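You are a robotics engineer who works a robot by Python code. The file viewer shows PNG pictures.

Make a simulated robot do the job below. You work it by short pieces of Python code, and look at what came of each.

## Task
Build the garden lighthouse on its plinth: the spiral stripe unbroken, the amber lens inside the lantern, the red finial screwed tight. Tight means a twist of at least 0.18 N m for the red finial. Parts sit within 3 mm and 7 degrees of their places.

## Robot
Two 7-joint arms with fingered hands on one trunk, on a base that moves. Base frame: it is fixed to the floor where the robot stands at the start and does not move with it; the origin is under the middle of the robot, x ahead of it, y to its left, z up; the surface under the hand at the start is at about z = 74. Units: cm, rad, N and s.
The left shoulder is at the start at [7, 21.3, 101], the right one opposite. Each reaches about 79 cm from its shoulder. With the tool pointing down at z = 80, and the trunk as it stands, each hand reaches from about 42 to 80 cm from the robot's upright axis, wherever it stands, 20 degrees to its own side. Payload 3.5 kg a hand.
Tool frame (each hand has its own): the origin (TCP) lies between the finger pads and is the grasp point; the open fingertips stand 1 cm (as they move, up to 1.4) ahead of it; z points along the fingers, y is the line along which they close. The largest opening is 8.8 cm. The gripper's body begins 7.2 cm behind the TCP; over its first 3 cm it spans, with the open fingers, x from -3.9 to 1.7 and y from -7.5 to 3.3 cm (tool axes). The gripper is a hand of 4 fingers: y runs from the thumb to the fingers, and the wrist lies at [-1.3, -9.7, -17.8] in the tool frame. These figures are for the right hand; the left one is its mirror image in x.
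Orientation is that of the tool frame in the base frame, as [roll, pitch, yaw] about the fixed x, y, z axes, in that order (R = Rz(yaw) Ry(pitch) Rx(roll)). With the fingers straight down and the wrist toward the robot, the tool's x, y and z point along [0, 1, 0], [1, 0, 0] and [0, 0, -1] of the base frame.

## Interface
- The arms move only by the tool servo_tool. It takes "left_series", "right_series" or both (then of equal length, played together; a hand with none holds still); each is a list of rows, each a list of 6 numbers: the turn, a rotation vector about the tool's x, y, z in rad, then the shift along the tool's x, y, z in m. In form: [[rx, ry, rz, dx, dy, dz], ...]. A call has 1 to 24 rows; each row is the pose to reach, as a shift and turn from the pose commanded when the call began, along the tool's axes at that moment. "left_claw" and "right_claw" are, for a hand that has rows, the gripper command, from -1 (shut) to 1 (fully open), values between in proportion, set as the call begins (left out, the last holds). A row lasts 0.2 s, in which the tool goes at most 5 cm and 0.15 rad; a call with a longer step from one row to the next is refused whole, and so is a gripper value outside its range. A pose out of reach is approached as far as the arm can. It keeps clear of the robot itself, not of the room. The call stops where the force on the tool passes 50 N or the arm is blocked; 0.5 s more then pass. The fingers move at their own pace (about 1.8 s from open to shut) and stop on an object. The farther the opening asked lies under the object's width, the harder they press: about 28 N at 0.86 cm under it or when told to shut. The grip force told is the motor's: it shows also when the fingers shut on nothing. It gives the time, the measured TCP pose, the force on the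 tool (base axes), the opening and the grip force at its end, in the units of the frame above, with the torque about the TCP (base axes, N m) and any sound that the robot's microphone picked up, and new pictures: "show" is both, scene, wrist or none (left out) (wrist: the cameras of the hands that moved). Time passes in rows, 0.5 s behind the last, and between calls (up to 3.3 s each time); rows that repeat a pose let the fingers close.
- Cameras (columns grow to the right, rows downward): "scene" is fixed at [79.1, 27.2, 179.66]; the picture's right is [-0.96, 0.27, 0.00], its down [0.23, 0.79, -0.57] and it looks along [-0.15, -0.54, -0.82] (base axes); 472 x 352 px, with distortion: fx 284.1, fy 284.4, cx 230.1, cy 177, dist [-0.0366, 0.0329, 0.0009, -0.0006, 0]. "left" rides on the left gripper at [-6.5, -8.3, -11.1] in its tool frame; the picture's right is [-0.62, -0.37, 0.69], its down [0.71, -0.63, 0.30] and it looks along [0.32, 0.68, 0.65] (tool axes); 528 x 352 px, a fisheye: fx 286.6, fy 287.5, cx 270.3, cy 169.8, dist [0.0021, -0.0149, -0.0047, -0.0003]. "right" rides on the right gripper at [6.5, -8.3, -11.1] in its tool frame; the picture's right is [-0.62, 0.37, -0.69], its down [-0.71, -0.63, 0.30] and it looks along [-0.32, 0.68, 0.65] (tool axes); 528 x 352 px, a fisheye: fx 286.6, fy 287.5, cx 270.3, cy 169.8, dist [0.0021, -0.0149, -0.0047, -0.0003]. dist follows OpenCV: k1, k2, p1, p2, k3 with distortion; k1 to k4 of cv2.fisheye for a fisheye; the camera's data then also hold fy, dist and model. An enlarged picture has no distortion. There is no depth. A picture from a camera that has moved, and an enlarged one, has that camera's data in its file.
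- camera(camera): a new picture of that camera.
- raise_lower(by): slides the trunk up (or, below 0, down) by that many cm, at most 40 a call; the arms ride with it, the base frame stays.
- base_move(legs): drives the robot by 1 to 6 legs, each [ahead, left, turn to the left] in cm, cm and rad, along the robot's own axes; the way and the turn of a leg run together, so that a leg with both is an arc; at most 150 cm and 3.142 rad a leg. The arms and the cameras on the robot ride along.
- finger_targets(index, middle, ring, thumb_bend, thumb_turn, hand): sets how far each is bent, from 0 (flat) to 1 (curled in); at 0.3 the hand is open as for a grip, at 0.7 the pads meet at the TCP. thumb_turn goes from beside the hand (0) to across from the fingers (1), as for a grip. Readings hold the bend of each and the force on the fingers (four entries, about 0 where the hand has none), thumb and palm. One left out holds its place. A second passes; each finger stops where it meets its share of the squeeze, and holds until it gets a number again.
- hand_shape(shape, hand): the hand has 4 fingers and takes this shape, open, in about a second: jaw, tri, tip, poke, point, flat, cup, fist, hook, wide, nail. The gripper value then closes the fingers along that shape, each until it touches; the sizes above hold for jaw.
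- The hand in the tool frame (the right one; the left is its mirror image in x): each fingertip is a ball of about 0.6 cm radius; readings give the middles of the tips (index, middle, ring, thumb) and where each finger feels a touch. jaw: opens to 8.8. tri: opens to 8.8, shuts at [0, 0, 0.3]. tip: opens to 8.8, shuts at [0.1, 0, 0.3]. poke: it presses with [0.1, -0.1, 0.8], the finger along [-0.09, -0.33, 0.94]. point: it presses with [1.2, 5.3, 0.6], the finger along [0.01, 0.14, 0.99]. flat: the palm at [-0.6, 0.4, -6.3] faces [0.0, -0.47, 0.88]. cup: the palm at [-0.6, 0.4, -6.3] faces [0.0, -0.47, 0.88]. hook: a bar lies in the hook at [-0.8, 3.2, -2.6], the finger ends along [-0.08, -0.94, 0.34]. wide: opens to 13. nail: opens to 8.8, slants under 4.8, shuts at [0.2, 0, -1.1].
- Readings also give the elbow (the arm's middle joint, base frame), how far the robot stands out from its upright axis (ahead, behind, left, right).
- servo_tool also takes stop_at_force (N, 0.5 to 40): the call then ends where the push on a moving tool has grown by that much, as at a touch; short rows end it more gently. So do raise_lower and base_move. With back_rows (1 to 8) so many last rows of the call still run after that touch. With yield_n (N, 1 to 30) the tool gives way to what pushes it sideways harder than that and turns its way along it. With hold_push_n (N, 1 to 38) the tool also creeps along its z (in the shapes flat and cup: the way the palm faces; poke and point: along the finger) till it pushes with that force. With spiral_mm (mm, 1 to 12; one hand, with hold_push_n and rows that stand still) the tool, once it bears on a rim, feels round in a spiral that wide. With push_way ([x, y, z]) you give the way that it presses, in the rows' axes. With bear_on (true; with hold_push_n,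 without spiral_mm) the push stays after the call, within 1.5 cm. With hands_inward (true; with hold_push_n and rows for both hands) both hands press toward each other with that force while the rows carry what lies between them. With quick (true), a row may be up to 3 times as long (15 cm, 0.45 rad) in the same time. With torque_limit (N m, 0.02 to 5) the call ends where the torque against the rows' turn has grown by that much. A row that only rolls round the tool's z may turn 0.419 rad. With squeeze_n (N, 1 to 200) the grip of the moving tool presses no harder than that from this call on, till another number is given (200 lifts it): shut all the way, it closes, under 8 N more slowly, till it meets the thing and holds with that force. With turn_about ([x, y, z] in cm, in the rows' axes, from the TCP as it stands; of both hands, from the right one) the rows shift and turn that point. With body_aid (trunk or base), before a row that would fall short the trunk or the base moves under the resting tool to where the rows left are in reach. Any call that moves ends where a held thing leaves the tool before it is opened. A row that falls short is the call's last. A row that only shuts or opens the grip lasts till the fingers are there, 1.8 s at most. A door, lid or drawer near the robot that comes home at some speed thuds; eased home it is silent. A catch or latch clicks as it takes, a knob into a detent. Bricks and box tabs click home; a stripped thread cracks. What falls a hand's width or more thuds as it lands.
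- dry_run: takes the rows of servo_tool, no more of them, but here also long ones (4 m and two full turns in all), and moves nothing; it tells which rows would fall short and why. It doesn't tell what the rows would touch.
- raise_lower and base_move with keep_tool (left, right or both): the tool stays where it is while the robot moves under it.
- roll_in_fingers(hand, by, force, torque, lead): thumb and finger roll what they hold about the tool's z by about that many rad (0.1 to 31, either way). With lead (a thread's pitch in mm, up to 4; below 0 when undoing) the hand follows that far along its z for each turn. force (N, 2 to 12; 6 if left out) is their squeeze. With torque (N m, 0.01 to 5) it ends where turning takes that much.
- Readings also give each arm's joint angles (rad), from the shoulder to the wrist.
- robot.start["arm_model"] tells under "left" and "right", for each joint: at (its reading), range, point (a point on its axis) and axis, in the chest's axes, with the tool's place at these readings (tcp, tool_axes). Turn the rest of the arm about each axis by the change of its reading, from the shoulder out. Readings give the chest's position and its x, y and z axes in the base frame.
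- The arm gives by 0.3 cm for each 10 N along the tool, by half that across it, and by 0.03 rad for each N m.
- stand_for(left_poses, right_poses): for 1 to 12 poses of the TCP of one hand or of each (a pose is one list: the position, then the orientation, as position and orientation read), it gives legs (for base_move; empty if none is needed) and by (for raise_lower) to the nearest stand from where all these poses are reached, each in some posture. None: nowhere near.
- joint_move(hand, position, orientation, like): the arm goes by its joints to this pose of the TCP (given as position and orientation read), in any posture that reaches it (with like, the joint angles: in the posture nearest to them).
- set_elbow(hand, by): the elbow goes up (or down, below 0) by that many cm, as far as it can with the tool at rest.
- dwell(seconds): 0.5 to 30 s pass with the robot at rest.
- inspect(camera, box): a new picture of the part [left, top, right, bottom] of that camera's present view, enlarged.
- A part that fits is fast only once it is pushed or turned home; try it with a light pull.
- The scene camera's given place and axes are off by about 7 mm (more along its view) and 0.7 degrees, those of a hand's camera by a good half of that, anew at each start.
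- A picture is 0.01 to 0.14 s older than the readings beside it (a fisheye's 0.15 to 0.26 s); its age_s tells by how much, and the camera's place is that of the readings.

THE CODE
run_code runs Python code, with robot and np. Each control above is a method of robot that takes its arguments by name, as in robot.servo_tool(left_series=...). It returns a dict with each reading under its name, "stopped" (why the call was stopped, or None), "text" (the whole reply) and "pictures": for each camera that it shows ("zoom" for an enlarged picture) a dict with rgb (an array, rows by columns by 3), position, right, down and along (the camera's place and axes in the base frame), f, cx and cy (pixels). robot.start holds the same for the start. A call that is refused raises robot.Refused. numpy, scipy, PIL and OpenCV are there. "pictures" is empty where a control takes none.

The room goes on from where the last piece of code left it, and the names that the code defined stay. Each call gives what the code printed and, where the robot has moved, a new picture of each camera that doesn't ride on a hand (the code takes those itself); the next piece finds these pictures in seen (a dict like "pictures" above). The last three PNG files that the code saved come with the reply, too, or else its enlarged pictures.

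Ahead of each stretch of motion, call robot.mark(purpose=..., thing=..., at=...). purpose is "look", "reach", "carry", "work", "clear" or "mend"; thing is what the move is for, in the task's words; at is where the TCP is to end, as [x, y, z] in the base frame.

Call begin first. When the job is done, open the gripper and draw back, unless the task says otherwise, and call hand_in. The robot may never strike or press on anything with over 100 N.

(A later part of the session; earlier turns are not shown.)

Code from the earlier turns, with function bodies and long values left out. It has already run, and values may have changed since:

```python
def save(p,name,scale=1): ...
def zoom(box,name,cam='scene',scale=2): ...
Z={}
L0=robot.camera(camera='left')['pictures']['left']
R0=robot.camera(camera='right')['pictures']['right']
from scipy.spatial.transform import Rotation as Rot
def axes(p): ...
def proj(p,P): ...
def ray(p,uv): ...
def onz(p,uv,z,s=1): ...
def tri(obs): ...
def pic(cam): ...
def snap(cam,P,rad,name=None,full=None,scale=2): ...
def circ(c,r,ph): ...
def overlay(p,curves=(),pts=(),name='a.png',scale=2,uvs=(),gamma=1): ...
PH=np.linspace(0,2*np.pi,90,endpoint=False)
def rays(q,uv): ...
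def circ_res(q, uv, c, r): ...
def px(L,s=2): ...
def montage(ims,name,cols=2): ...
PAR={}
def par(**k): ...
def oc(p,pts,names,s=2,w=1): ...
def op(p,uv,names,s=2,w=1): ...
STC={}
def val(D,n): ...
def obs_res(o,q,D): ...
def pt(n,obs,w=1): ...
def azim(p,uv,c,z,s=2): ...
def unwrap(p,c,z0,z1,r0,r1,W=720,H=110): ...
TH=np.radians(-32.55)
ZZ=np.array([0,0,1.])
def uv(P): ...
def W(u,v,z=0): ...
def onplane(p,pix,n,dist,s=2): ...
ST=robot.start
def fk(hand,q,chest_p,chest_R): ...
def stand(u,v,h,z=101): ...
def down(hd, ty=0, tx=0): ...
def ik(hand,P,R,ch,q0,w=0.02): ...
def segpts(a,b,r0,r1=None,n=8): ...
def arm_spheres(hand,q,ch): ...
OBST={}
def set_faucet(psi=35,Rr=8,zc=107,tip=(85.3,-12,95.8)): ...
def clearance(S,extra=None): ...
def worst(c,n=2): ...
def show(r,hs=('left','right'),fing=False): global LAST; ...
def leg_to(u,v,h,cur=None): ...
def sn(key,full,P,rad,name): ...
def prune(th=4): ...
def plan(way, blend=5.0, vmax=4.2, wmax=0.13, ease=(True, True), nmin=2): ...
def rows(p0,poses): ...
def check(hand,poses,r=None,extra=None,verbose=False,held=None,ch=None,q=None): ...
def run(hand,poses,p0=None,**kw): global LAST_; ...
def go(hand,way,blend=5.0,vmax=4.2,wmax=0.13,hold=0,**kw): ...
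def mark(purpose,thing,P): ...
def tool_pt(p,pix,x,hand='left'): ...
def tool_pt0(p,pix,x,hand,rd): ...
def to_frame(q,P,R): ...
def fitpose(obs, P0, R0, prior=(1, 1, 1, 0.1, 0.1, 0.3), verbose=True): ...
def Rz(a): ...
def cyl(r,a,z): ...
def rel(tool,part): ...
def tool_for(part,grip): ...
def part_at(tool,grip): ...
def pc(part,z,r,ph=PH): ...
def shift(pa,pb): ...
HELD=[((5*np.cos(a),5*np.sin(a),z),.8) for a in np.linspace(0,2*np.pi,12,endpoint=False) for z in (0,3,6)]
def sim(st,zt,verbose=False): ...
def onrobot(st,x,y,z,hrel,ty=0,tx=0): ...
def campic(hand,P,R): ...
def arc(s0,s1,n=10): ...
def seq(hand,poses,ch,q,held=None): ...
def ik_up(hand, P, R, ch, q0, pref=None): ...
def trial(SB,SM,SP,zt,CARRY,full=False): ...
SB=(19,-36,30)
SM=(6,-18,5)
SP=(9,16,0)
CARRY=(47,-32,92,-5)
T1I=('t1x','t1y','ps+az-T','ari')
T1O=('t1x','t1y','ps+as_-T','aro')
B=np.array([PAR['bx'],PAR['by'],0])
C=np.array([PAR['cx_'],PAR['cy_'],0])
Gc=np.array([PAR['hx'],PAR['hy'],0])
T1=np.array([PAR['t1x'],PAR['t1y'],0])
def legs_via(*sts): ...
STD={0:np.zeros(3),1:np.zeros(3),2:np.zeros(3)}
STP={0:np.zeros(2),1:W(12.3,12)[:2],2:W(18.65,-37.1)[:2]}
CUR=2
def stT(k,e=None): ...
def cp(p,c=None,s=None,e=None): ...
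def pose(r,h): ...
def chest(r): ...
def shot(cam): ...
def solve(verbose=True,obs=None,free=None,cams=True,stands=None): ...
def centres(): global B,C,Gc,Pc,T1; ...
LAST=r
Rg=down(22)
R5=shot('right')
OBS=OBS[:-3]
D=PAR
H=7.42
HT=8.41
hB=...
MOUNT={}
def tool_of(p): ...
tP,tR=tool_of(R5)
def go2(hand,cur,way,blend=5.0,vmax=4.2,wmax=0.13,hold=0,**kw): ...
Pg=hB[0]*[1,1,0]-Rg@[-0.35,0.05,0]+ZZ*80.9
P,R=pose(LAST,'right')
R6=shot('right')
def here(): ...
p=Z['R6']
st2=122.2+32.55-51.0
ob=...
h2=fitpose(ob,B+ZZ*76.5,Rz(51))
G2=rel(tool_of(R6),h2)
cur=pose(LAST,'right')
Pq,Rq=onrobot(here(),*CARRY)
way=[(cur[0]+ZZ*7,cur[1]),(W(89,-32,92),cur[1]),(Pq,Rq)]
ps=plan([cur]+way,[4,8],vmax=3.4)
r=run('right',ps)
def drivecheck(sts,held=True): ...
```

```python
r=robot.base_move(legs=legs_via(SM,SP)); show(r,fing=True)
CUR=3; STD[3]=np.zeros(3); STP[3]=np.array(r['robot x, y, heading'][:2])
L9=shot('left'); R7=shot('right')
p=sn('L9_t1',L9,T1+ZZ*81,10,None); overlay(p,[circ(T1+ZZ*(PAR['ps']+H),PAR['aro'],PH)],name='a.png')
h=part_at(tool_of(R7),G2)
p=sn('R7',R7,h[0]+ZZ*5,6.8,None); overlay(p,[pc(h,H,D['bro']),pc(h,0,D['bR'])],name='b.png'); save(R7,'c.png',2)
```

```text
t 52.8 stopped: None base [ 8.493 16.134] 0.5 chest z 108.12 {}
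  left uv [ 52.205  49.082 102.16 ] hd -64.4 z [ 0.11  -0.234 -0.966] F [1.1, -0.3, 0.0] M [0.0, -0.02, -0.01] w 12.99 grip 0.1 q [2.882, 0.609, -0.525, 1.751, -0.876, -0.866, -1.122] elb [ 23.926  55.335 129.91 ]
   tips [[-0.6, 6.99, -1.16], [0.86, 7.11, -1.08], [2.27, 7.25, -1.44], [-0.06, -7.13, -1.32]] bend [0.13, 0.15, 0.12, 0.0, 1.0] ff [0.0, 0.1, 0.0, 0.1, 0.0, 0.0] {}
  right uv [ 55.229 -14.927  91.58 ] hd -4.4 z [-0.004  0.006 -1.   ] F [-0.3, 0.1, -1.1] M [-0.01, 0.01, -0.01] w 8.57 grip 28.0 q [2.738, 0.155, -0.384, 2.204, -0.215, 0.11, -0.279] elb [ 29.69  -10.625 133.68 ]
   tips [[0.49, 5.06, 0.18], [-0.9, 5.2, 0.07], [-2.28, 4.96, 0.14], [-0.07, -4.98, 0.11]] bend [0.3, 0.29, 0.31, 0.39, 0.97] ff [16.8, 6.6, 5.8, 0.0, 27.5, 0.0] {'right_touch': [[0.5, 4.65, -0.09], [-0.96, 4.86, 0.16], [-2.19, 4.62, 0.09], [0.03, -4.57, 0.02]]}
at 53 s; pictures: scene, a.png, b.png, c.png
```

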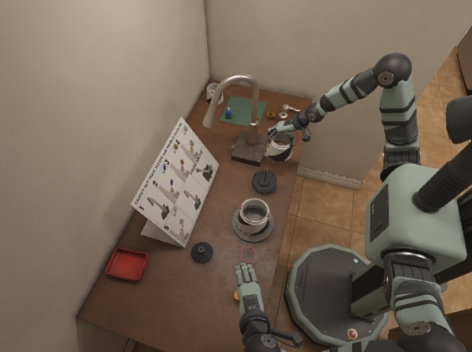

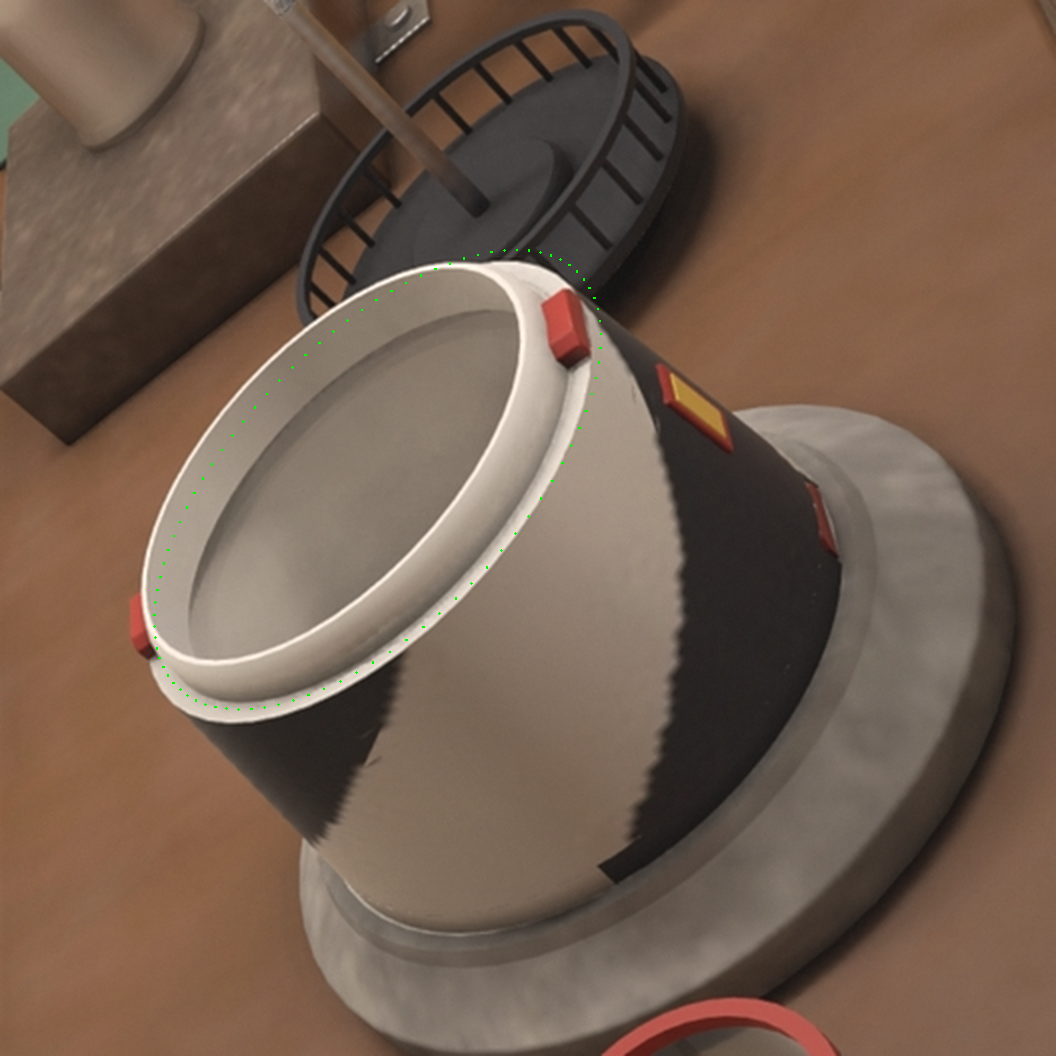

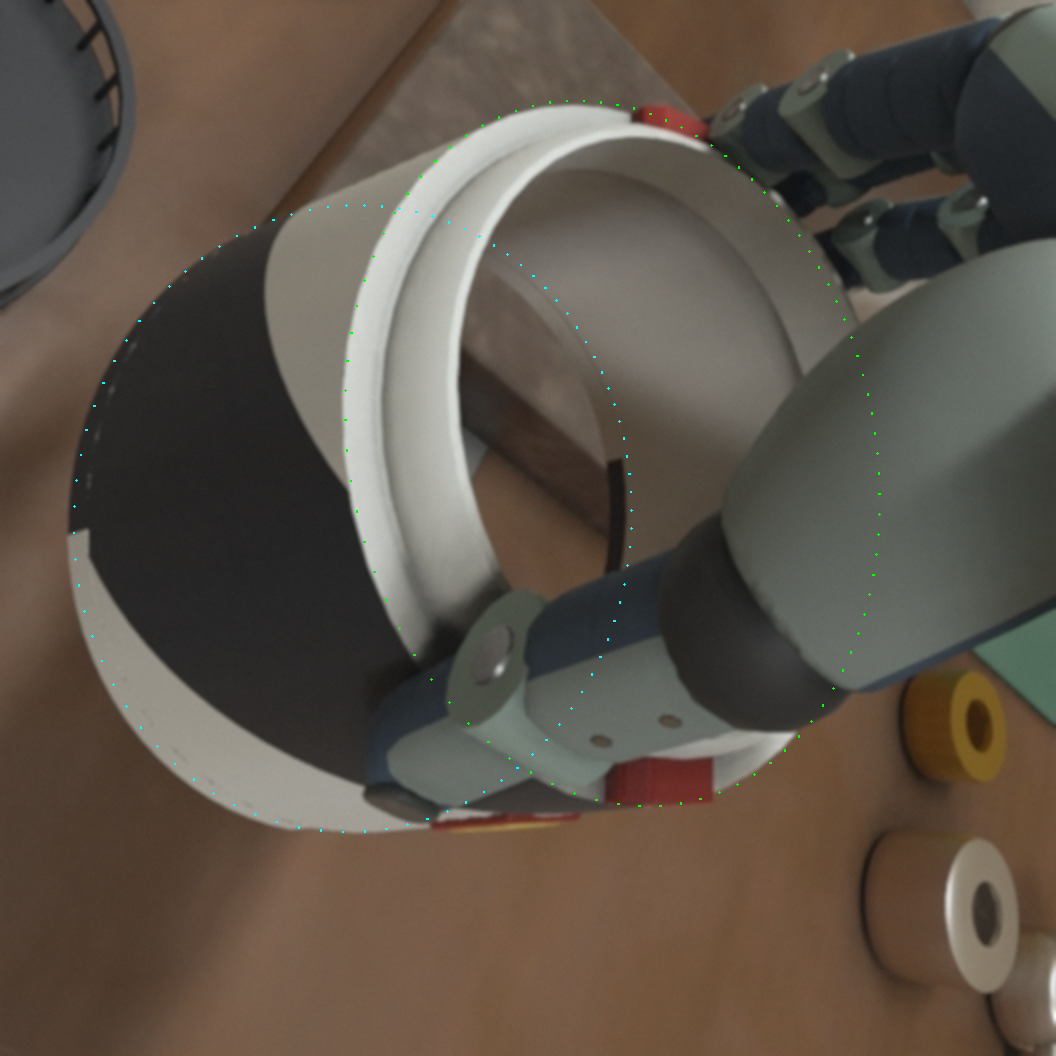

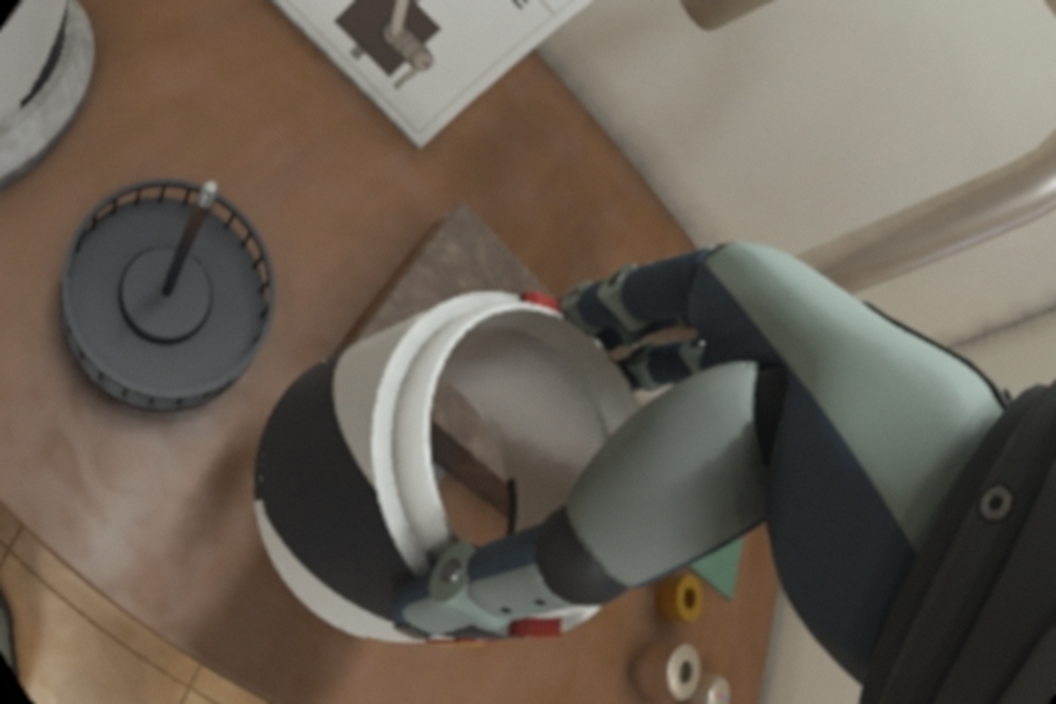

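```python
p=Z['L9_t1']; n0=len(OBS)
oc(p,[(146,590),(175,492),(300,340),(450,266),(519,340),(485,455),(380,585),(220,660),(165,640)],T1I)
oc(p,[(190,714),(240,722),(400,654),(510,550),(578,425)],T1O)
op(p,(320,110),('fb1x','fb1y','fb1z')); op(p,(68,443),('fb2x','fb2y','T'))
oc(p,[(880,890),(970,760),(1015,620)],('px_','py','T','pR'))
op(R7,(210,187),('rodx','rody','rodz'),2,.4); op(R7,(167,290),('hx','hy','hbz'),2,.3); op(R7,(463,203),('fb2x','fb2y','fb2z'),2,.3)
solve(obs=OBS[n0:],free=[],cams=False,stands=[3])
ZS1=PAR['ps']+H
print('t1 keys',[azim(Z['S7'],u,T1,ZS1+.65) for u in [(287,173),(270,222),(709,288),(694,338)]],[azim(p,u,T1,ZS1) for u in [(591,353),(567,367)]])
cur=pose(LAST,'right')
tgt=tool_for((T1+ZZ*(ZS1+2.0),Rz(0)),G2); zc=89+G2[0][2]
way=[(np.array([*cur[0][:2],zc]),cur[1]),(np.array([*tgt[0][:2],zc]),tgt[1]),tgt]
ps=plan([cur]+way,[3,2.5],vmax=3.6); ps+=[ps[-1]]
check('right',ps,held=HELD); print(len(ps),uv(tgt[0]))
d=robot.dry_run(right_series=rows(cur,ps)); print(d['text'])
if d['text'].startswith('every row'):
    mark('carry','middle tower section',tgt[0]-ZZ*2)
    r=run('right',ps)
    R8=shot('right'); L10=shot('left'); S=shot('scene')
    h=part_at(tool_of(R8),G2); t1p=(T1+ZZ*ZS1,Rz(0)); cv=[pc(h,H,D['bro']),pc(h,0,D['bR']),pc(t1p,0,D['aro'])]
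    p=sn('R8',R8,T1+ZZ*88,7.5,None); overlay(p,cv,name='a.png')
    p=sn('L10',L10,T1+ZZ*88,8.5,None); overlay(p,cv,name='b.png')
    p=sn('S10',S,T1+ZZ*88,8.5,None); overlay(p,cv,name='c.png')
```

```text
stands {3: [-0.39, -0.18, 1.51]} [0.08  0.099 0.002]
bad left23 ('px_', 'py', 'T', 'pR') [ 5.1  4.7 -0.7]
t1 keys [(-40.7, 5.3), (-25.4, 5.32), (154.7, 5.28), (139.4, 5.24)] [(138.6, 5.55), (138.6, 5.04)]
ik err 0.00 q end [ 2.617 -0.401  0.621  1.728  0.661 -0.411  0.877] [(1.4, 'tower', 'held'), (2.9, 'gallery', 'held'), (5.8, 'faucet', 'fing'), (11.3, 'table', 'held'), (19.8, 'board', 'held')]
14 [58.697 16.088 93.842]
every row is in reach
right fingertips at the last pose, as now bent (base frame): [[61.1, -22.1, 93.6], [60.0, -23.0, 93.7], [58.6, -23.4, 93.6], [56.0, -13.5, 93.8]]
t 57.4 stopped: None base [ 8.488 16.142] 0.5 chest z 107.95 {}
  right uv [58.436 15.946 93.72 ] hd -29.3 z [ 0.008  0.042 -0.999] F [-0.4, 0.3, -2.6] M [0.03, -0.04, 0.0] w 8.57 grip 28.2 q [2.374, -0.168, 0.96, 1.679, 1.173, -0.215, 0.665] elb [ 36.905   2.439 127.53 ]
   tips [[0.49, 5.06, 0.18], [-0.9, 5.2, 0.07], [-2.28, 4.96, 0.14], [-0.07, -4.98, 0.11]] bend [0.3, 0.29, 0.31, 0.39, 0.98] ff [16.4, 6.5, 6.1, 0.0, 27.3, 0.0] {'right_touch': [[0.53, 4.71, -0.13], [-1.01, 4.91, 0.22], [-2.15, 4.59, 0.1], [-0.1, -4.58, 0.02]]}
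at 57 s; pictures: scene, a.png, b.png, c.png
```

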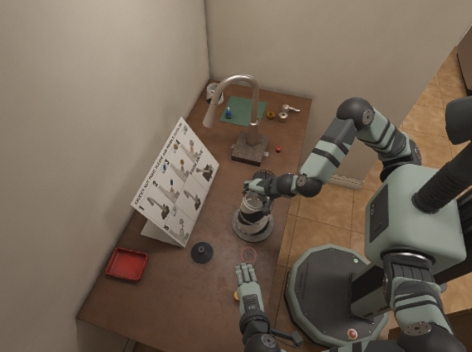

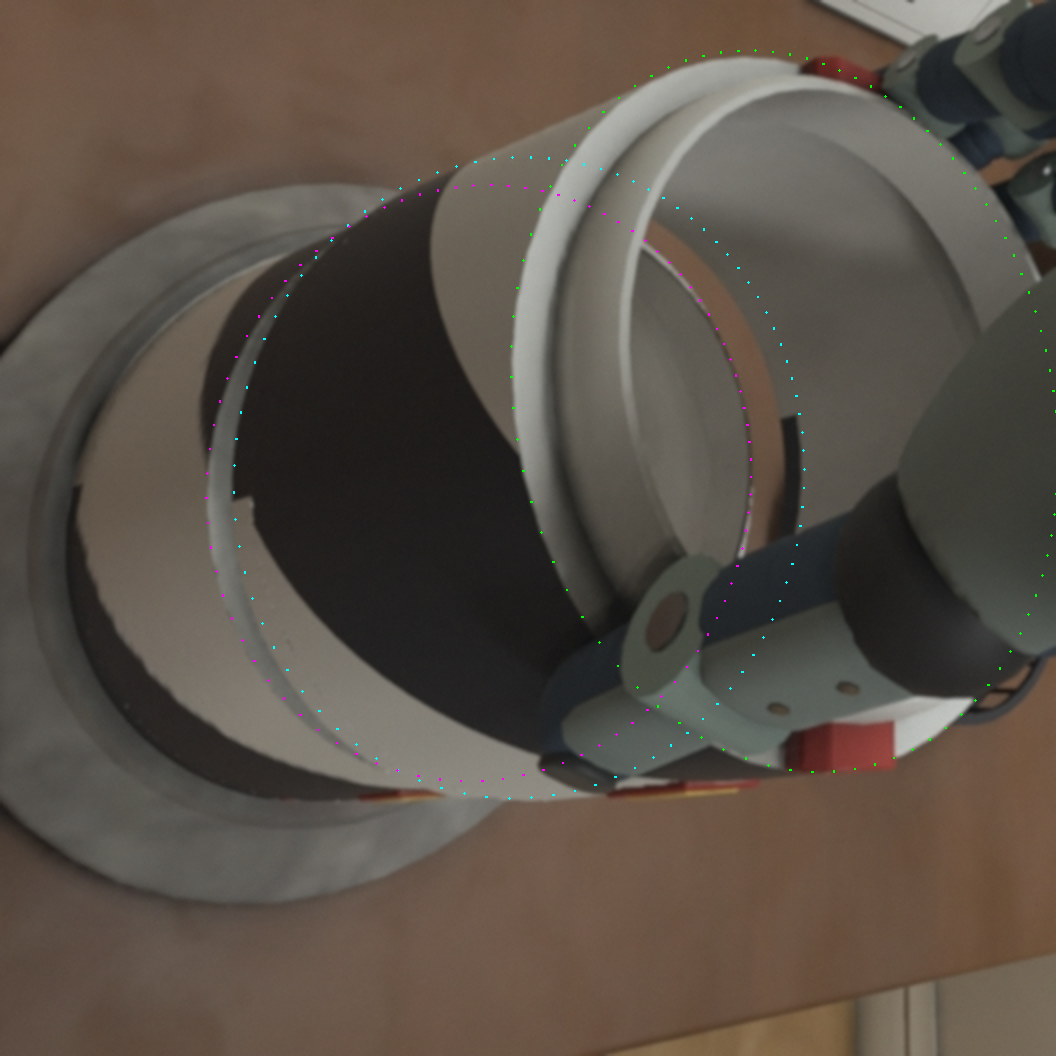

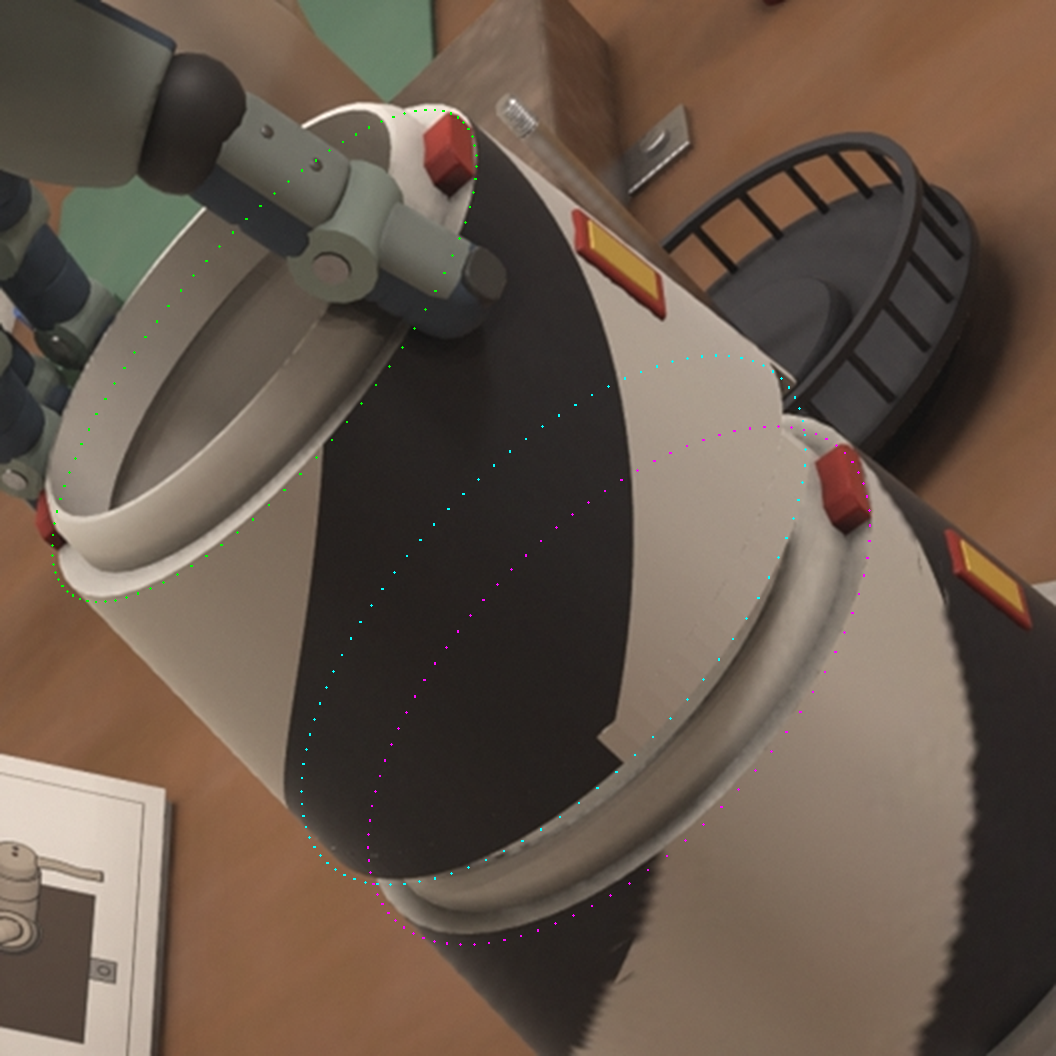

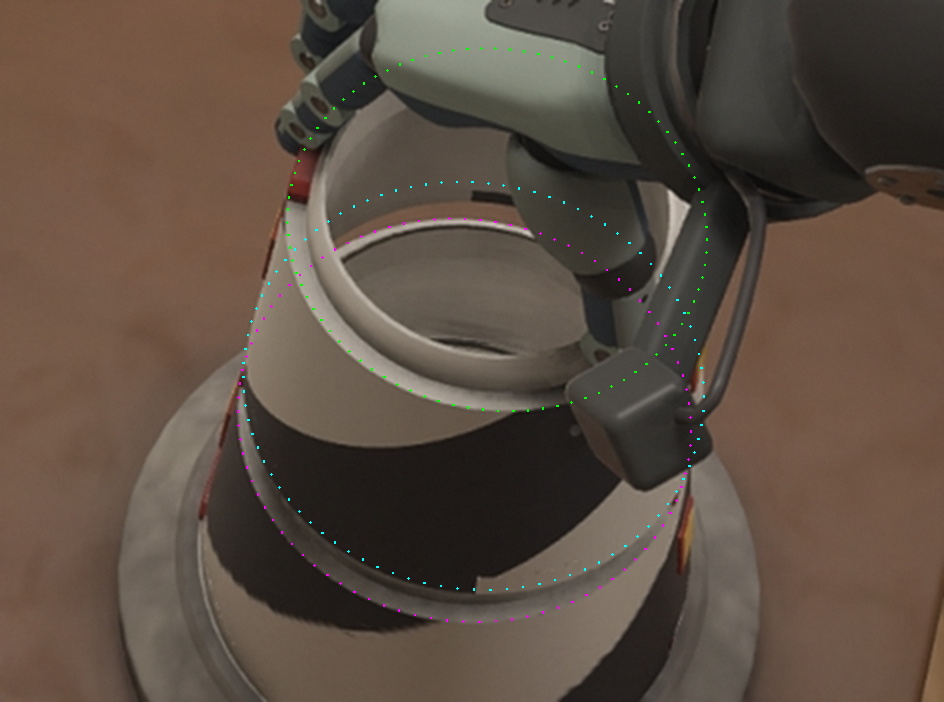

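```python
n1=len(OBS)
p=Z['L10']; oc(p,[(410,921),(470,933),(560,906),(660,850),(760,750),(835,630),(868,530),(820,425)],T1O); op(p,(510,103),('rodx','rody','rodz'))
p=Z['R8']; oc(p,[(207,490),(225,385),(280,287),(225,600),(280,700),(350,760)],T1O); oc(p,[(67,570),(85,655),(170,757),(270,797),(110,385),(200,298)],('t1x','t1y','ps','aR'))
solve(obs=OBS[n0:],free=[],cams=False,stands=[3])
ob=[('c',Z['R8'],[(630,340),(645,230),(700,138),(800,88),(890,104),(980,190),(640,450),(675,545)],(HT,D['bri'])),
('c',Z['R8'],[(513,375),(535,240),(620,108),(740,57),(530,500),(580,610)],(H,D['bro'])),
('c',Z['R8'],[(232,495),(250,380),(310,272),(400,197),(260,620),(330,730)],(0,D['bR'])),
('p',Z['R8'],(232,500),cyl(D['bR'],st2,0)),('p',Z['R8'],(781,420),cyl(5.12,st2+180,0)),
('c',Z['L10'],[(380,879),(470,862),(560,816),(700,690),(770,580),(320,845)],(0,D['bR'])),
('c',Z['L10'],[(105,597),(200,556),(325,448),(400,335),(65,570)],(H,D['bro'])),('p',Z['L10'],(623,763),cyl(D['bR'],st2,0)),
('c',Z['S10'],[(476,593),(400,581),(300,520),(560,581),(640,531)],(0,D['bR'])),('c',Z['S10'],[(288,230),(330,330),(420,394),(520,410)],(H,D['bro'])),('p',Z['S10'],(476,593),cyl(D['bR'],st2,0))]
h2=fitpose(ob,h[0],h[1]); fitpose(ob[:5],h[0],h[1])
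t1s=fitpose([('c',Z['S10'],[(480,622),(400,611),(300,553),(570,606),(650,548),(240,430)],(0,D['aro']))],*t1p,prior=(1,1,.01,.001,.001,.001))
print(uv(T1),ZS1)
cv=[pc(h2,H,D['bro']),pc(h2,0,D['bR']),pc(t1p,0,D['aro'])]
montage([overlay(Z[k],cv,name=None,scale=1.5) for k in('R8','L10')],'a.png')
```

```text
stands {3: [-0.4, -0.23, 3.09]} [0.057 0.076 0.002]
bad left23 ('px_', 'py', 'T', 'pR') [ 5.   4.6 -1. ]
fit [58.227 15.653 86.448] axis [ 0.    -0.012  1.   ] az 1.0 sd [0.016 0.014 0.018 0.002 0.002 0.004] rms [1.9, 1.1, 1.7, 0.5, 1.9, 1.6, 2.6, 0.1, 2.4, 0.8, 0.5]
fit [58.15  15.652 86.597] axis [ 0.003 -0.005  1.   ] az 0.8 sd [0.017 0.02  0.044 0.003 0.003 0.005] rms [1.7, 1.0, 0.7, 0.4, 0.2]
fit [58.282 15.605 84.661] axis [ 0. -0.  1.] az 0.0 sd [0.018 0.017 0.01  0.001 0.001 0.001] rms [0.8]
[58.327 15.581  0.   ] 84.6604274649389
at 57 s; pictures: a.png
```

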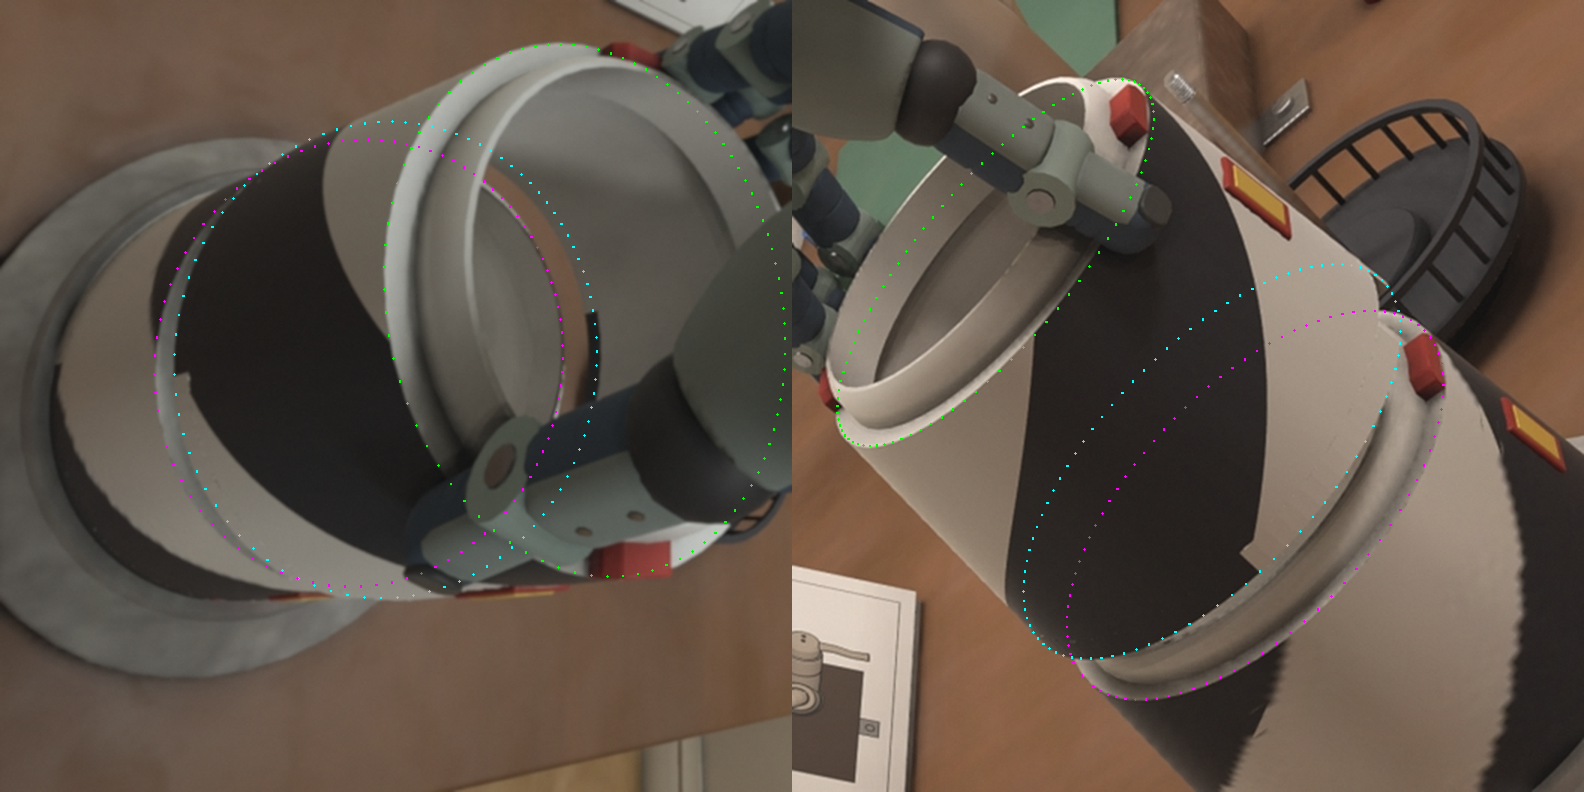

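```python
cur=tool_of(R8); G2=rel(cur,h2); seat=T1+ZZ*ZS1
t_a=tool_for((seat+ZZ*1.1,Rz(-0.3)),G2); t_b=tool_for((seat-ZZ*0.55,Rz(-0.3)),G2)
r=go2('right',cur,[t_a,t_b],blend=.3,vmax=.35,wmax=.02,hold=2,stop_at_force=9)
h=part_at(pose(LAST,'right'),G2); print('ring bottom',uv(h[0]),r.get('right_mean force'))
L11=shot('left'); S=shot('scene'); t2p=(seat,Rz(-.3)); cv=[pc(t2p,H,D['bro']),pc(t2p,0,D['bR'])]
p=sn('L11',L11,T1+ZZ*87,8.5,None); overlay(p,cv,name='a.png'); p=sn('S11',S,T1+ZZ*87,8.5,None); overlay(p,cv,name='b.png');
```

```text
t 60.0 stopped: None base [ 8.488 16.142] 0.5 chest z 107.91 {}
  right uv [58.779 15.942 91.9  ] hd -30.7 z [ 0.008  0.022 -1.   ] F [-2.1, -0.5, 7.3] M [-0.03, -0.03, 0.02] w 8.57 grip 27.6 q [2.328, -0.209, 0.93, 1.646, 1.176, -0.201, 0.688] elb [ 37.622   3.49  126.23 ]
   tips [[0.49, 5.06, 0.18], [-0.9, 5.2, 0.07], [-2.28, 4.96, 0.14], [-0.07, -4.98, 0.11]] bend [0.3, 0.29, 0.31, 0.39, 0.97] ff [16.8, 6.6, 6.3, 0.0, 28.3, 0.1] {'right_touch': [[0.51, 4.65, -0.1], [-0.95, 4.89, 0.22], [-2.17, 4.57, 0.15], [0.02, -4.63, -0.11]]}
ring bottom [58.418 15.288 84.454] [-1.12, -0.71, 6.95]
at 60 s; pictures: scene, a.png, b.png
```

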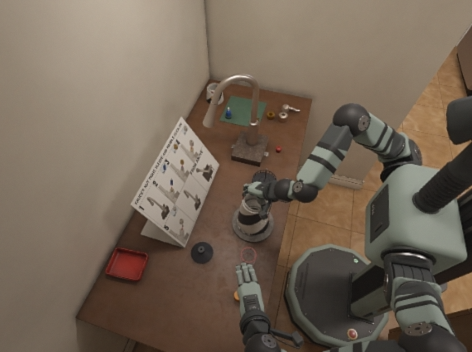

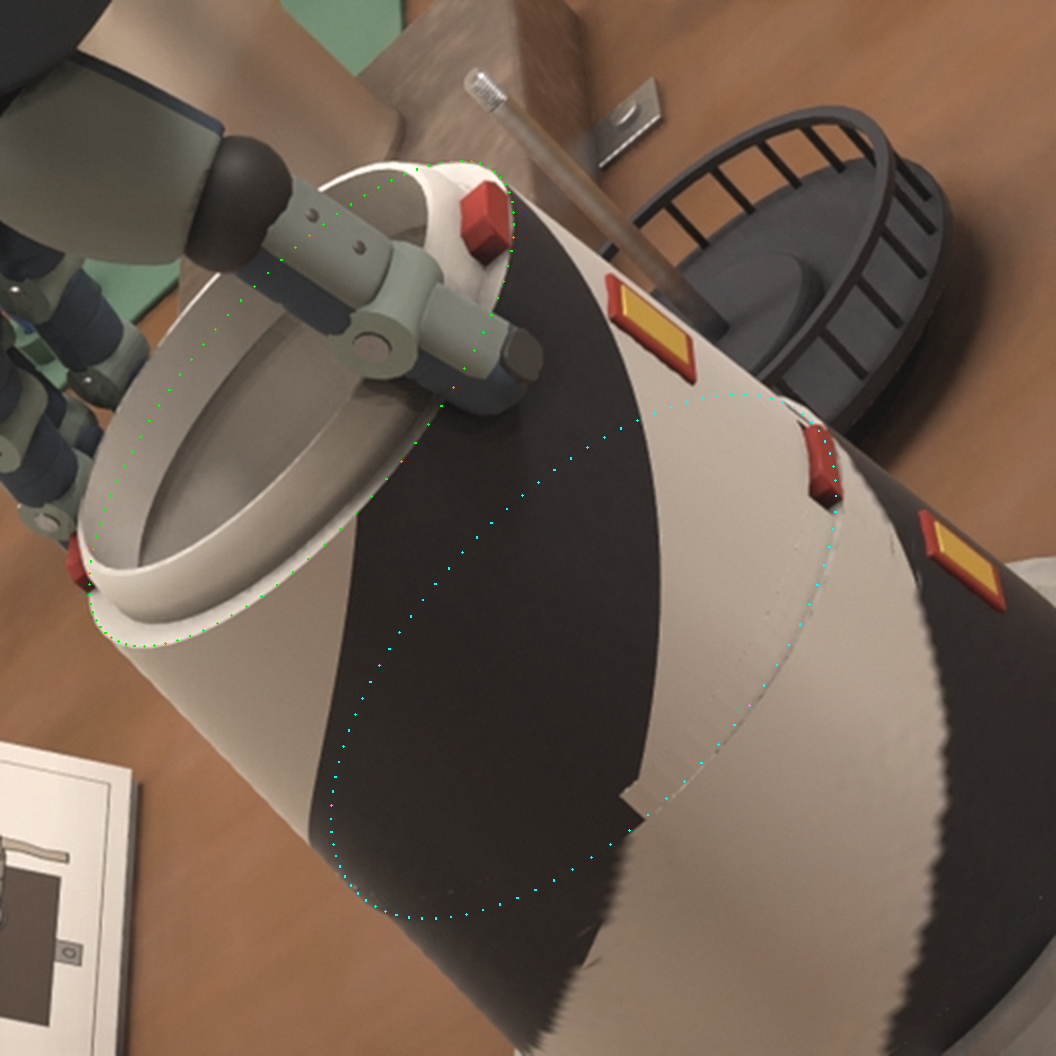

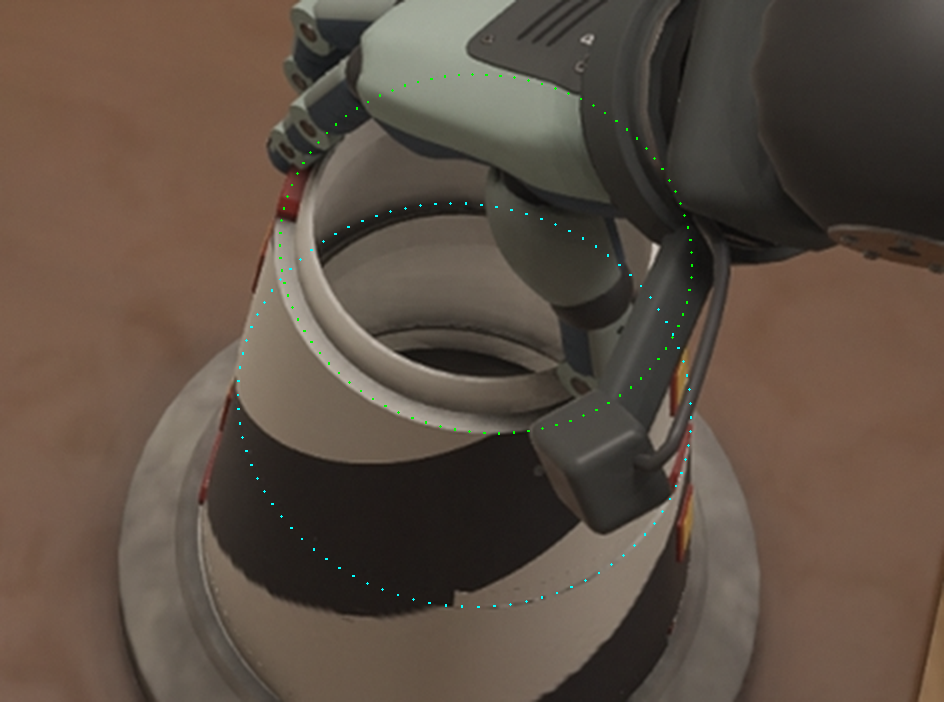

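```python
cur=pose(LAST,'right')
mark('clear','middle tower section',cur[0]+ZZ*4.5)
ps=[cur]+plan([cur,(cur[0]+ZZ*4.5,cur[1])],vmax=2.5)
r=robot.servo_tool(right_series=[[0,0,0,0,0,0]],right_claw=0.8); show(r,('right',),True)
assert r['right_gripper_width']>11
r=go('right',[(pose(LAST,'right')[0]+ZZ*4.5,cur[1])],vmax=2.5)
OBST['tower']=[(T1+circ((0,0,z),rr,[a])[0],.6) for a in np.linspace(0,6.28,16) for z,rr in ((80,5.5),(85,5),(89,4.5),(91.6,4.2),(92.6,3.6))]
def jplan(hand,P,R,q0,pref=None):
    ch=chest(LAST); q=np.array(LAST[hand+'_joint angles']); qc,e=ik_up(hand,P,R,ch,q0,pref); print(qc,round(e,2))
    for t in np.linspace(0,1,7): print(' ',uv(fk(hand,q+(qc-q)*t,*ch)[0]).round(1),worst(clearance(arm_spheres(hand,q+(qc-q)*t,ch)),2))
    return qc
def jmove(hand,P,R,qc):
    Rr,t=stT(CUR); r=robot.joint_move(hand=hand,position=list(map(float,Rr.T@(P-t))),orientation=list(map(float,Rot.from_matrix(Rr.T@R).as_euler('xyz'))),like=list(map(float,qc))); show(r,(hand,)); return r
Pq,Rq=onrobot(here(),46,-32,92,-5); qc=jplan('right',Pq,Rq,[2.73,.15,-.37,2.19,-.2,.1,-.26])
```

```text
t 62.5 stopped: None base [ 8.488 16.142] 0.5 chest z 107.94 {}
  right uv [58.812 15.928 91.93 ] hd -30.7 z [ 0.005  0.021 -1.   ] F [0.1, -1.0, 0.2] M [0.0, 0.0, 0.02] w 11.97 grip 0.0 q [2.332, -0.209, 0.93, 1.649, 1.176, -0.202, 0.689] elb [ 37.801   3.414 126.2  ]
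   tips [[0.52, 6.47, -0.72], [-0.89, 6.66, -0.74], [-2.39, 6.51, -0.79], [-0.02, -6.49, -0.77]] bend [0.19, 0.19, 0.18, 0.0, 1.0] ff [0.1, 0.0, 0.0, 0.1, 0.1, 0.1] {}
t 63.8 stopped: None base [ 8.488 16.142] 0.5 chest z 107.94 {}
  right uv [58.811 15.986 96.11 ] hd -30.7 z [ 0.005  0.021 -1.   ] F [0.2, -0.5, -0.2] M [0.0, 0.02, 0.03] w 11.92 grip 0.1 q [2.419, -0.183, 0.96, 1.628, 1.201, -0.29, 0.621] elb [ 35.726   3.003 128.1  ]
   tips [[0.52, 6.47, -0.72], [-0.93, 6.51, -0.57], [-2.39, 6.51, -0.79], [-0.02, -6.49, -0.77]] bend [0.19, 0.2, 0.18, 0.0, 1.0] ff [0.0, 0.0, 0.0, 0.0, 0.0, 0.0] {}
[ 2.757  0.149 -0.396  2.222 -0.218  0.108 -0.285] 0.0
  [58.5 15.9 96.2] [(2.7, 'tower', 'fing'), (17.4, 'gallery', 'fing')]
  [61.3 10.1 95. ] [(1.7, 'tower', 'fing'), (14.6, 'gallery', 'fing')]
  [62.6  3.8 93.9] [(5.2, 'tower', 'fing'), (12.0, 'gallery', 'fing')]
  [62.2 -2.5 93. ] [(7.6, 'gallery', 'fing'), (8.7, 'tower', 'cam')]
  [60.4 -8.1 92.3] [(7.8, 'gallery', 'fing'), (9.8, 'faucet', 'fing')]
  [ 57.7 -12.5  91.9] [(6.5, 'faucet', 'fing'), (10.7, 'gallery', 'fing')]
  [ 54.7 -15.7  92. ] [(6.1, 'faucet', 'fing'), (12.5, 'gallery', 'fing')]
at 64 s; pictures: scene
```

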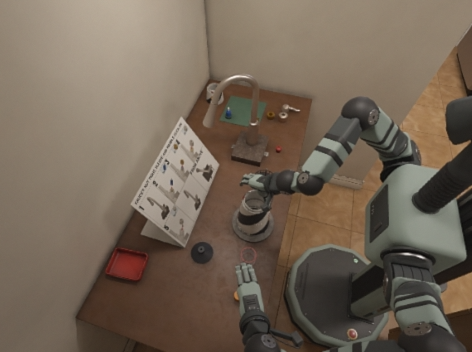

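```python
Pq,Rq=onrobot(here(),46,-32,93.5,-5); qc=jplan('right',Pq,Rq,[2.73,.15,-.37,2.19,-.2,.1,-.26])
mark('reach','top tower section',C+ZZ*81)
r=jmove('right',Pq,Rq,qc)
S12=shot('scene'); L12=shot('left'); t2p=(T1+ZZ*ZS1,Rz(-.3)); cv=[pc(t2p,H,D['bro']),pc(t2p,HT,D['bri'])]
p=sn('S12',S12,T1+ZZ*88,8,None); overlay(p,cv,name='a.png'); p=sn('L12',L12,T1+ZZ*89,8,None); overlay(p,cv,name='b.png')
drivecheck([SM,SB],held=False)
```

```text
[ 2.8    0.132 -0.403  2.217 -0.217  0.059 -0.275] 0.0
  [58.5 15.9 96.2] [(2.7, 'tower', 'fing'), (17.4, 'gallery', 'fing')]
  [61.3 10.1 95.2] [(1.9, 'tower', 'fing'), (14.7, 'gallery', 'fing')]
  [62.5  3.7 94.5] [(5.4, 'tower', 'fing'), (12.3, 'gallery', 'fing')]
  [62.1 -2.6 93.8] [(8.3, 'gallery', 'fing'), (9.3, 'tower', 'cam')]
  [60.4 -8.2 93.4] [(8.7, 'gallery', 'fing'), (9.9, 'faucet', 'fing')]
  [ 57.7 -12.6  93.2] [(6.7, 'faucet', 'fing'), (11.5, 'gallery', 'fing')]
  [ 54.7 -15.7  93.5] [(6.5, 'faucet', 'fing'), (13.2, 'gallery', 'fing')]
t 66.5 stopped: None base [ 8.488 16.142] 0.5 chest z 107.77 {}
  right uv [ 54.7   -15.648  93.49 ] hd -4.3 z [ 0.001  0.004 -1.   ] F [1.1, 0.1, 0.4] M [-0.01, 0.01, 0.01] w 11.92 grip 0.0 q [2.813, 0.14, -0.4, 2.227, -0.209, 0.059, -0.281] elb [ 27.649 -10.29  134.55 ]
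[ 8. 16.  1.] [ 54. -16.  94.] [(6.6, 'faucet', 'fing'), (13.3, 'gallery', 'fing')] [(24.5, 'tower', 'fing')]
[7. 7. 2.] [ 54. -23.  94.] [(5.0, 'faucet', 'fing'), (19.8, 'gallery', 'fing')] [(18.3, 'tower', 'fing')]
[ 7. -1.  3.] [ 54. -31.  94.] [(7.1, 'faucet', 'fing'), (26.8, 'cart', 'fing')] [(13.3, 'tower', 'fing')]
[  6. -10.   4.] [ 54. -38.  94.] [(11.0, 'faucet', 'fing'), (24.6, 'rwall', 'fore')] [(10.4, 'tower', 'fing')]
[  6. -18.   5.] [ 54. -46.  94.] [(16.8, 'faucet', 'fing'), (16.9, 'rwall', 'wrist')] [(10.2, 'tower', 'fing')]
[  6. -18.   5.] [ 54. -46.  94.] [(16.8, 'faucet', 'fing'), (16.9, 'rwall', 'wrist')] [(10.2, 'tower', 'fing')]
[  8. -23.  11.] [ 60. -46.  94.] [(14.5, 'faucet', 'fing'), (15.9, 'rwall', 'fore')] [(10.7, 'tower', 'fing')]
[ 12. -28.  18.] [ 65. -45.  94.] [(13.1, 'faucet', 'fing'), (15.4, 'rwall', 'fore')] [(11.2, 'tower', 'fing')]
[ 15. -32.  24.] [ 70. -43.  94.] [(12.8, 'faucet', 'fing'), (14.2, 'rwall', 'upper')] [(11.8, 'tower', 'fing')]
[ 19. -36.  30.] [ 75. -41.  94.] [(12.0, 'rwall', 'upper'), (12.2, 'faucet', 'cam')] [(12.5, 'tower', 'fing')]
at 67 s; pictures: scene, a.png, b.png
```

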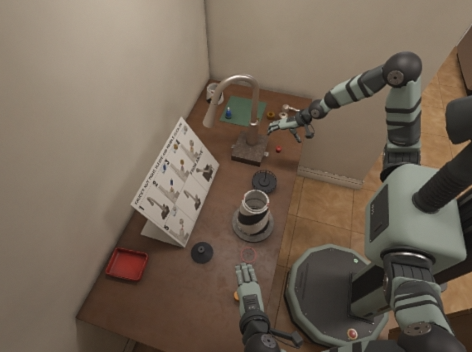

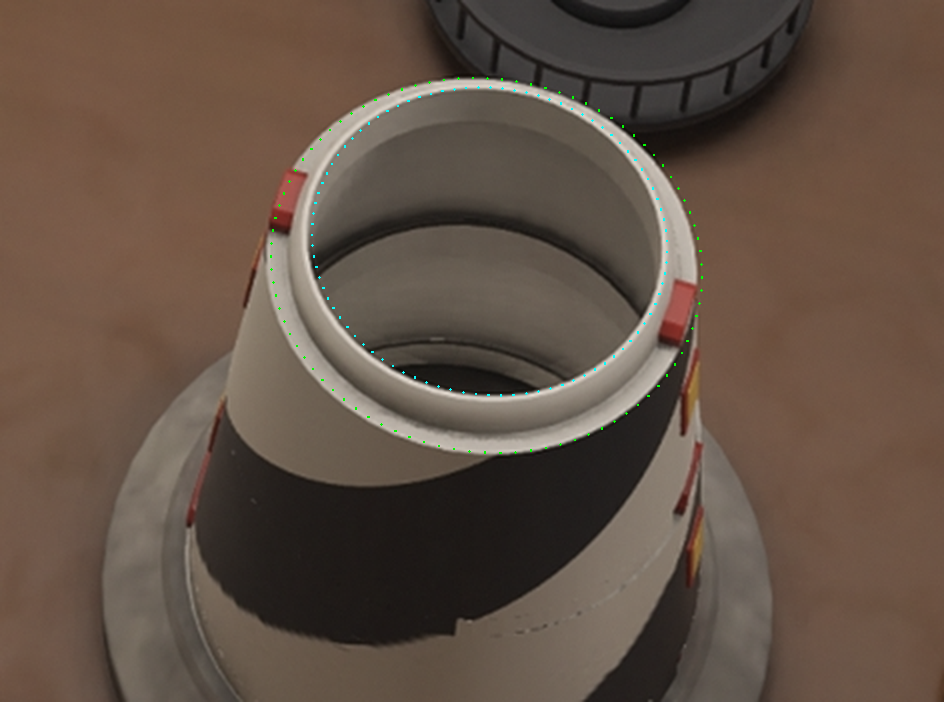

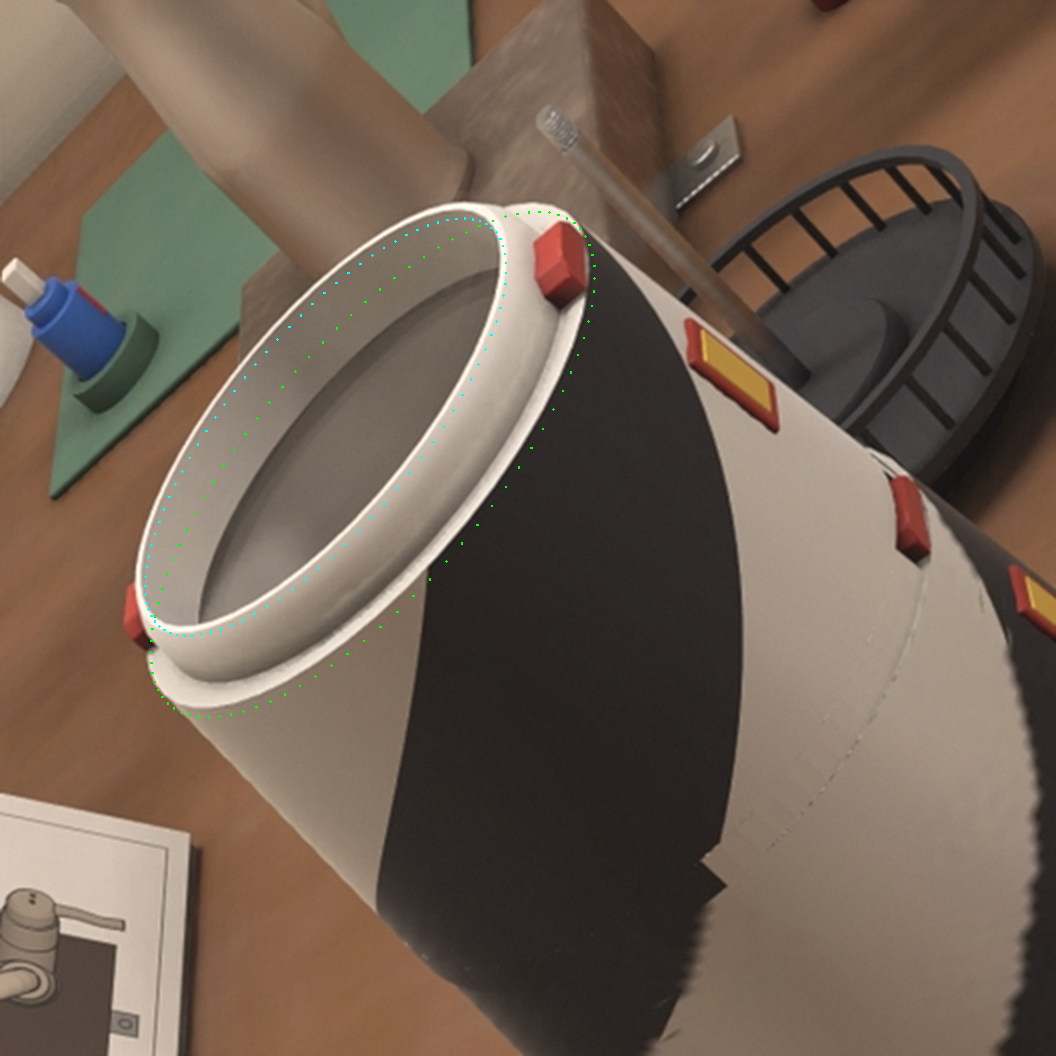

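```python
p=sn('L12_gal',L12,Gc+ZZ*76,6,None); overlay(p,name='c.png',gamma=.4)
par(t2x=T1[0],t2y=T1[1]); T2I=('t2x','t2y','ps+as_-T+az-T','bri'); T2O=('t2x','t2y','ps+2*(as_-T)','bro')
oc(Z['S12'],[(308,235),(350,137),(475,87),(600,131),(661,235),(620,345),(495,394),(370,351)],T2I); oc(Z['S12'],[(266,250),(330,384),(490,454),(620,415),(680,352)],T2O)
oc(Z['L12'],[(141,570),(175,465),(300,305),(455,209),(500,260),(460,385),(330,538),(190,626)],T2I); oc(Z['L12'],[(205,707),(300,667),(430,565),(540,415),(580,320)],T2O); op(Z['L12'],(551,118),('rodx','rody','rodz'))
r=robot.base_move(legs=legs_via(SM,SB)); show(r)
CUR=4; STD[4]=np.zeros(3); STP[4]=np.array(r['robot x, y, heading'][:2])
L13=shot('left'); R9=shot('right')
p=sn('L13',L13,W(60,3,80),14,None); overlay(p,[circ(Gc+ZZ*PAR['hz'],PAR['hro'],PH)],name='a.png'); save(R9,'b.png',2)
```

```text
t 70.6 stopped: None base [ 19.131 -36.607] 29.8 chest z 107.89 {}
  left uv [ 41.22   12.634 102.17 ] hd -34.8 z [ 0.209 -0.148 -0.966] F [0.5, -0.4, -1.0] M [0.01, -0.03, 0.0] w 12.99 grip 0.0 q [2.883, 0.609, -0.524, 1.749, -0.874, -0.867, -1.119] elb [ 12.948   4.694 129.81 ]
  right uv [ 74.817 -42.197  93.56 ] hd 24.9 z [-0.003 -0.    -1.   ] F [0.0, 0.2, 0.4] M [0.0, 0.01, 0.01] w 11.92 grip 0.1 q [2.813, 0.133, -0.396, 2.227, -0.204, 0.056, -0.276] elb [ 48.638 -50.291 134.66 ]
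at 71 s; pictures: scene, c.png, a.png, b.png
```

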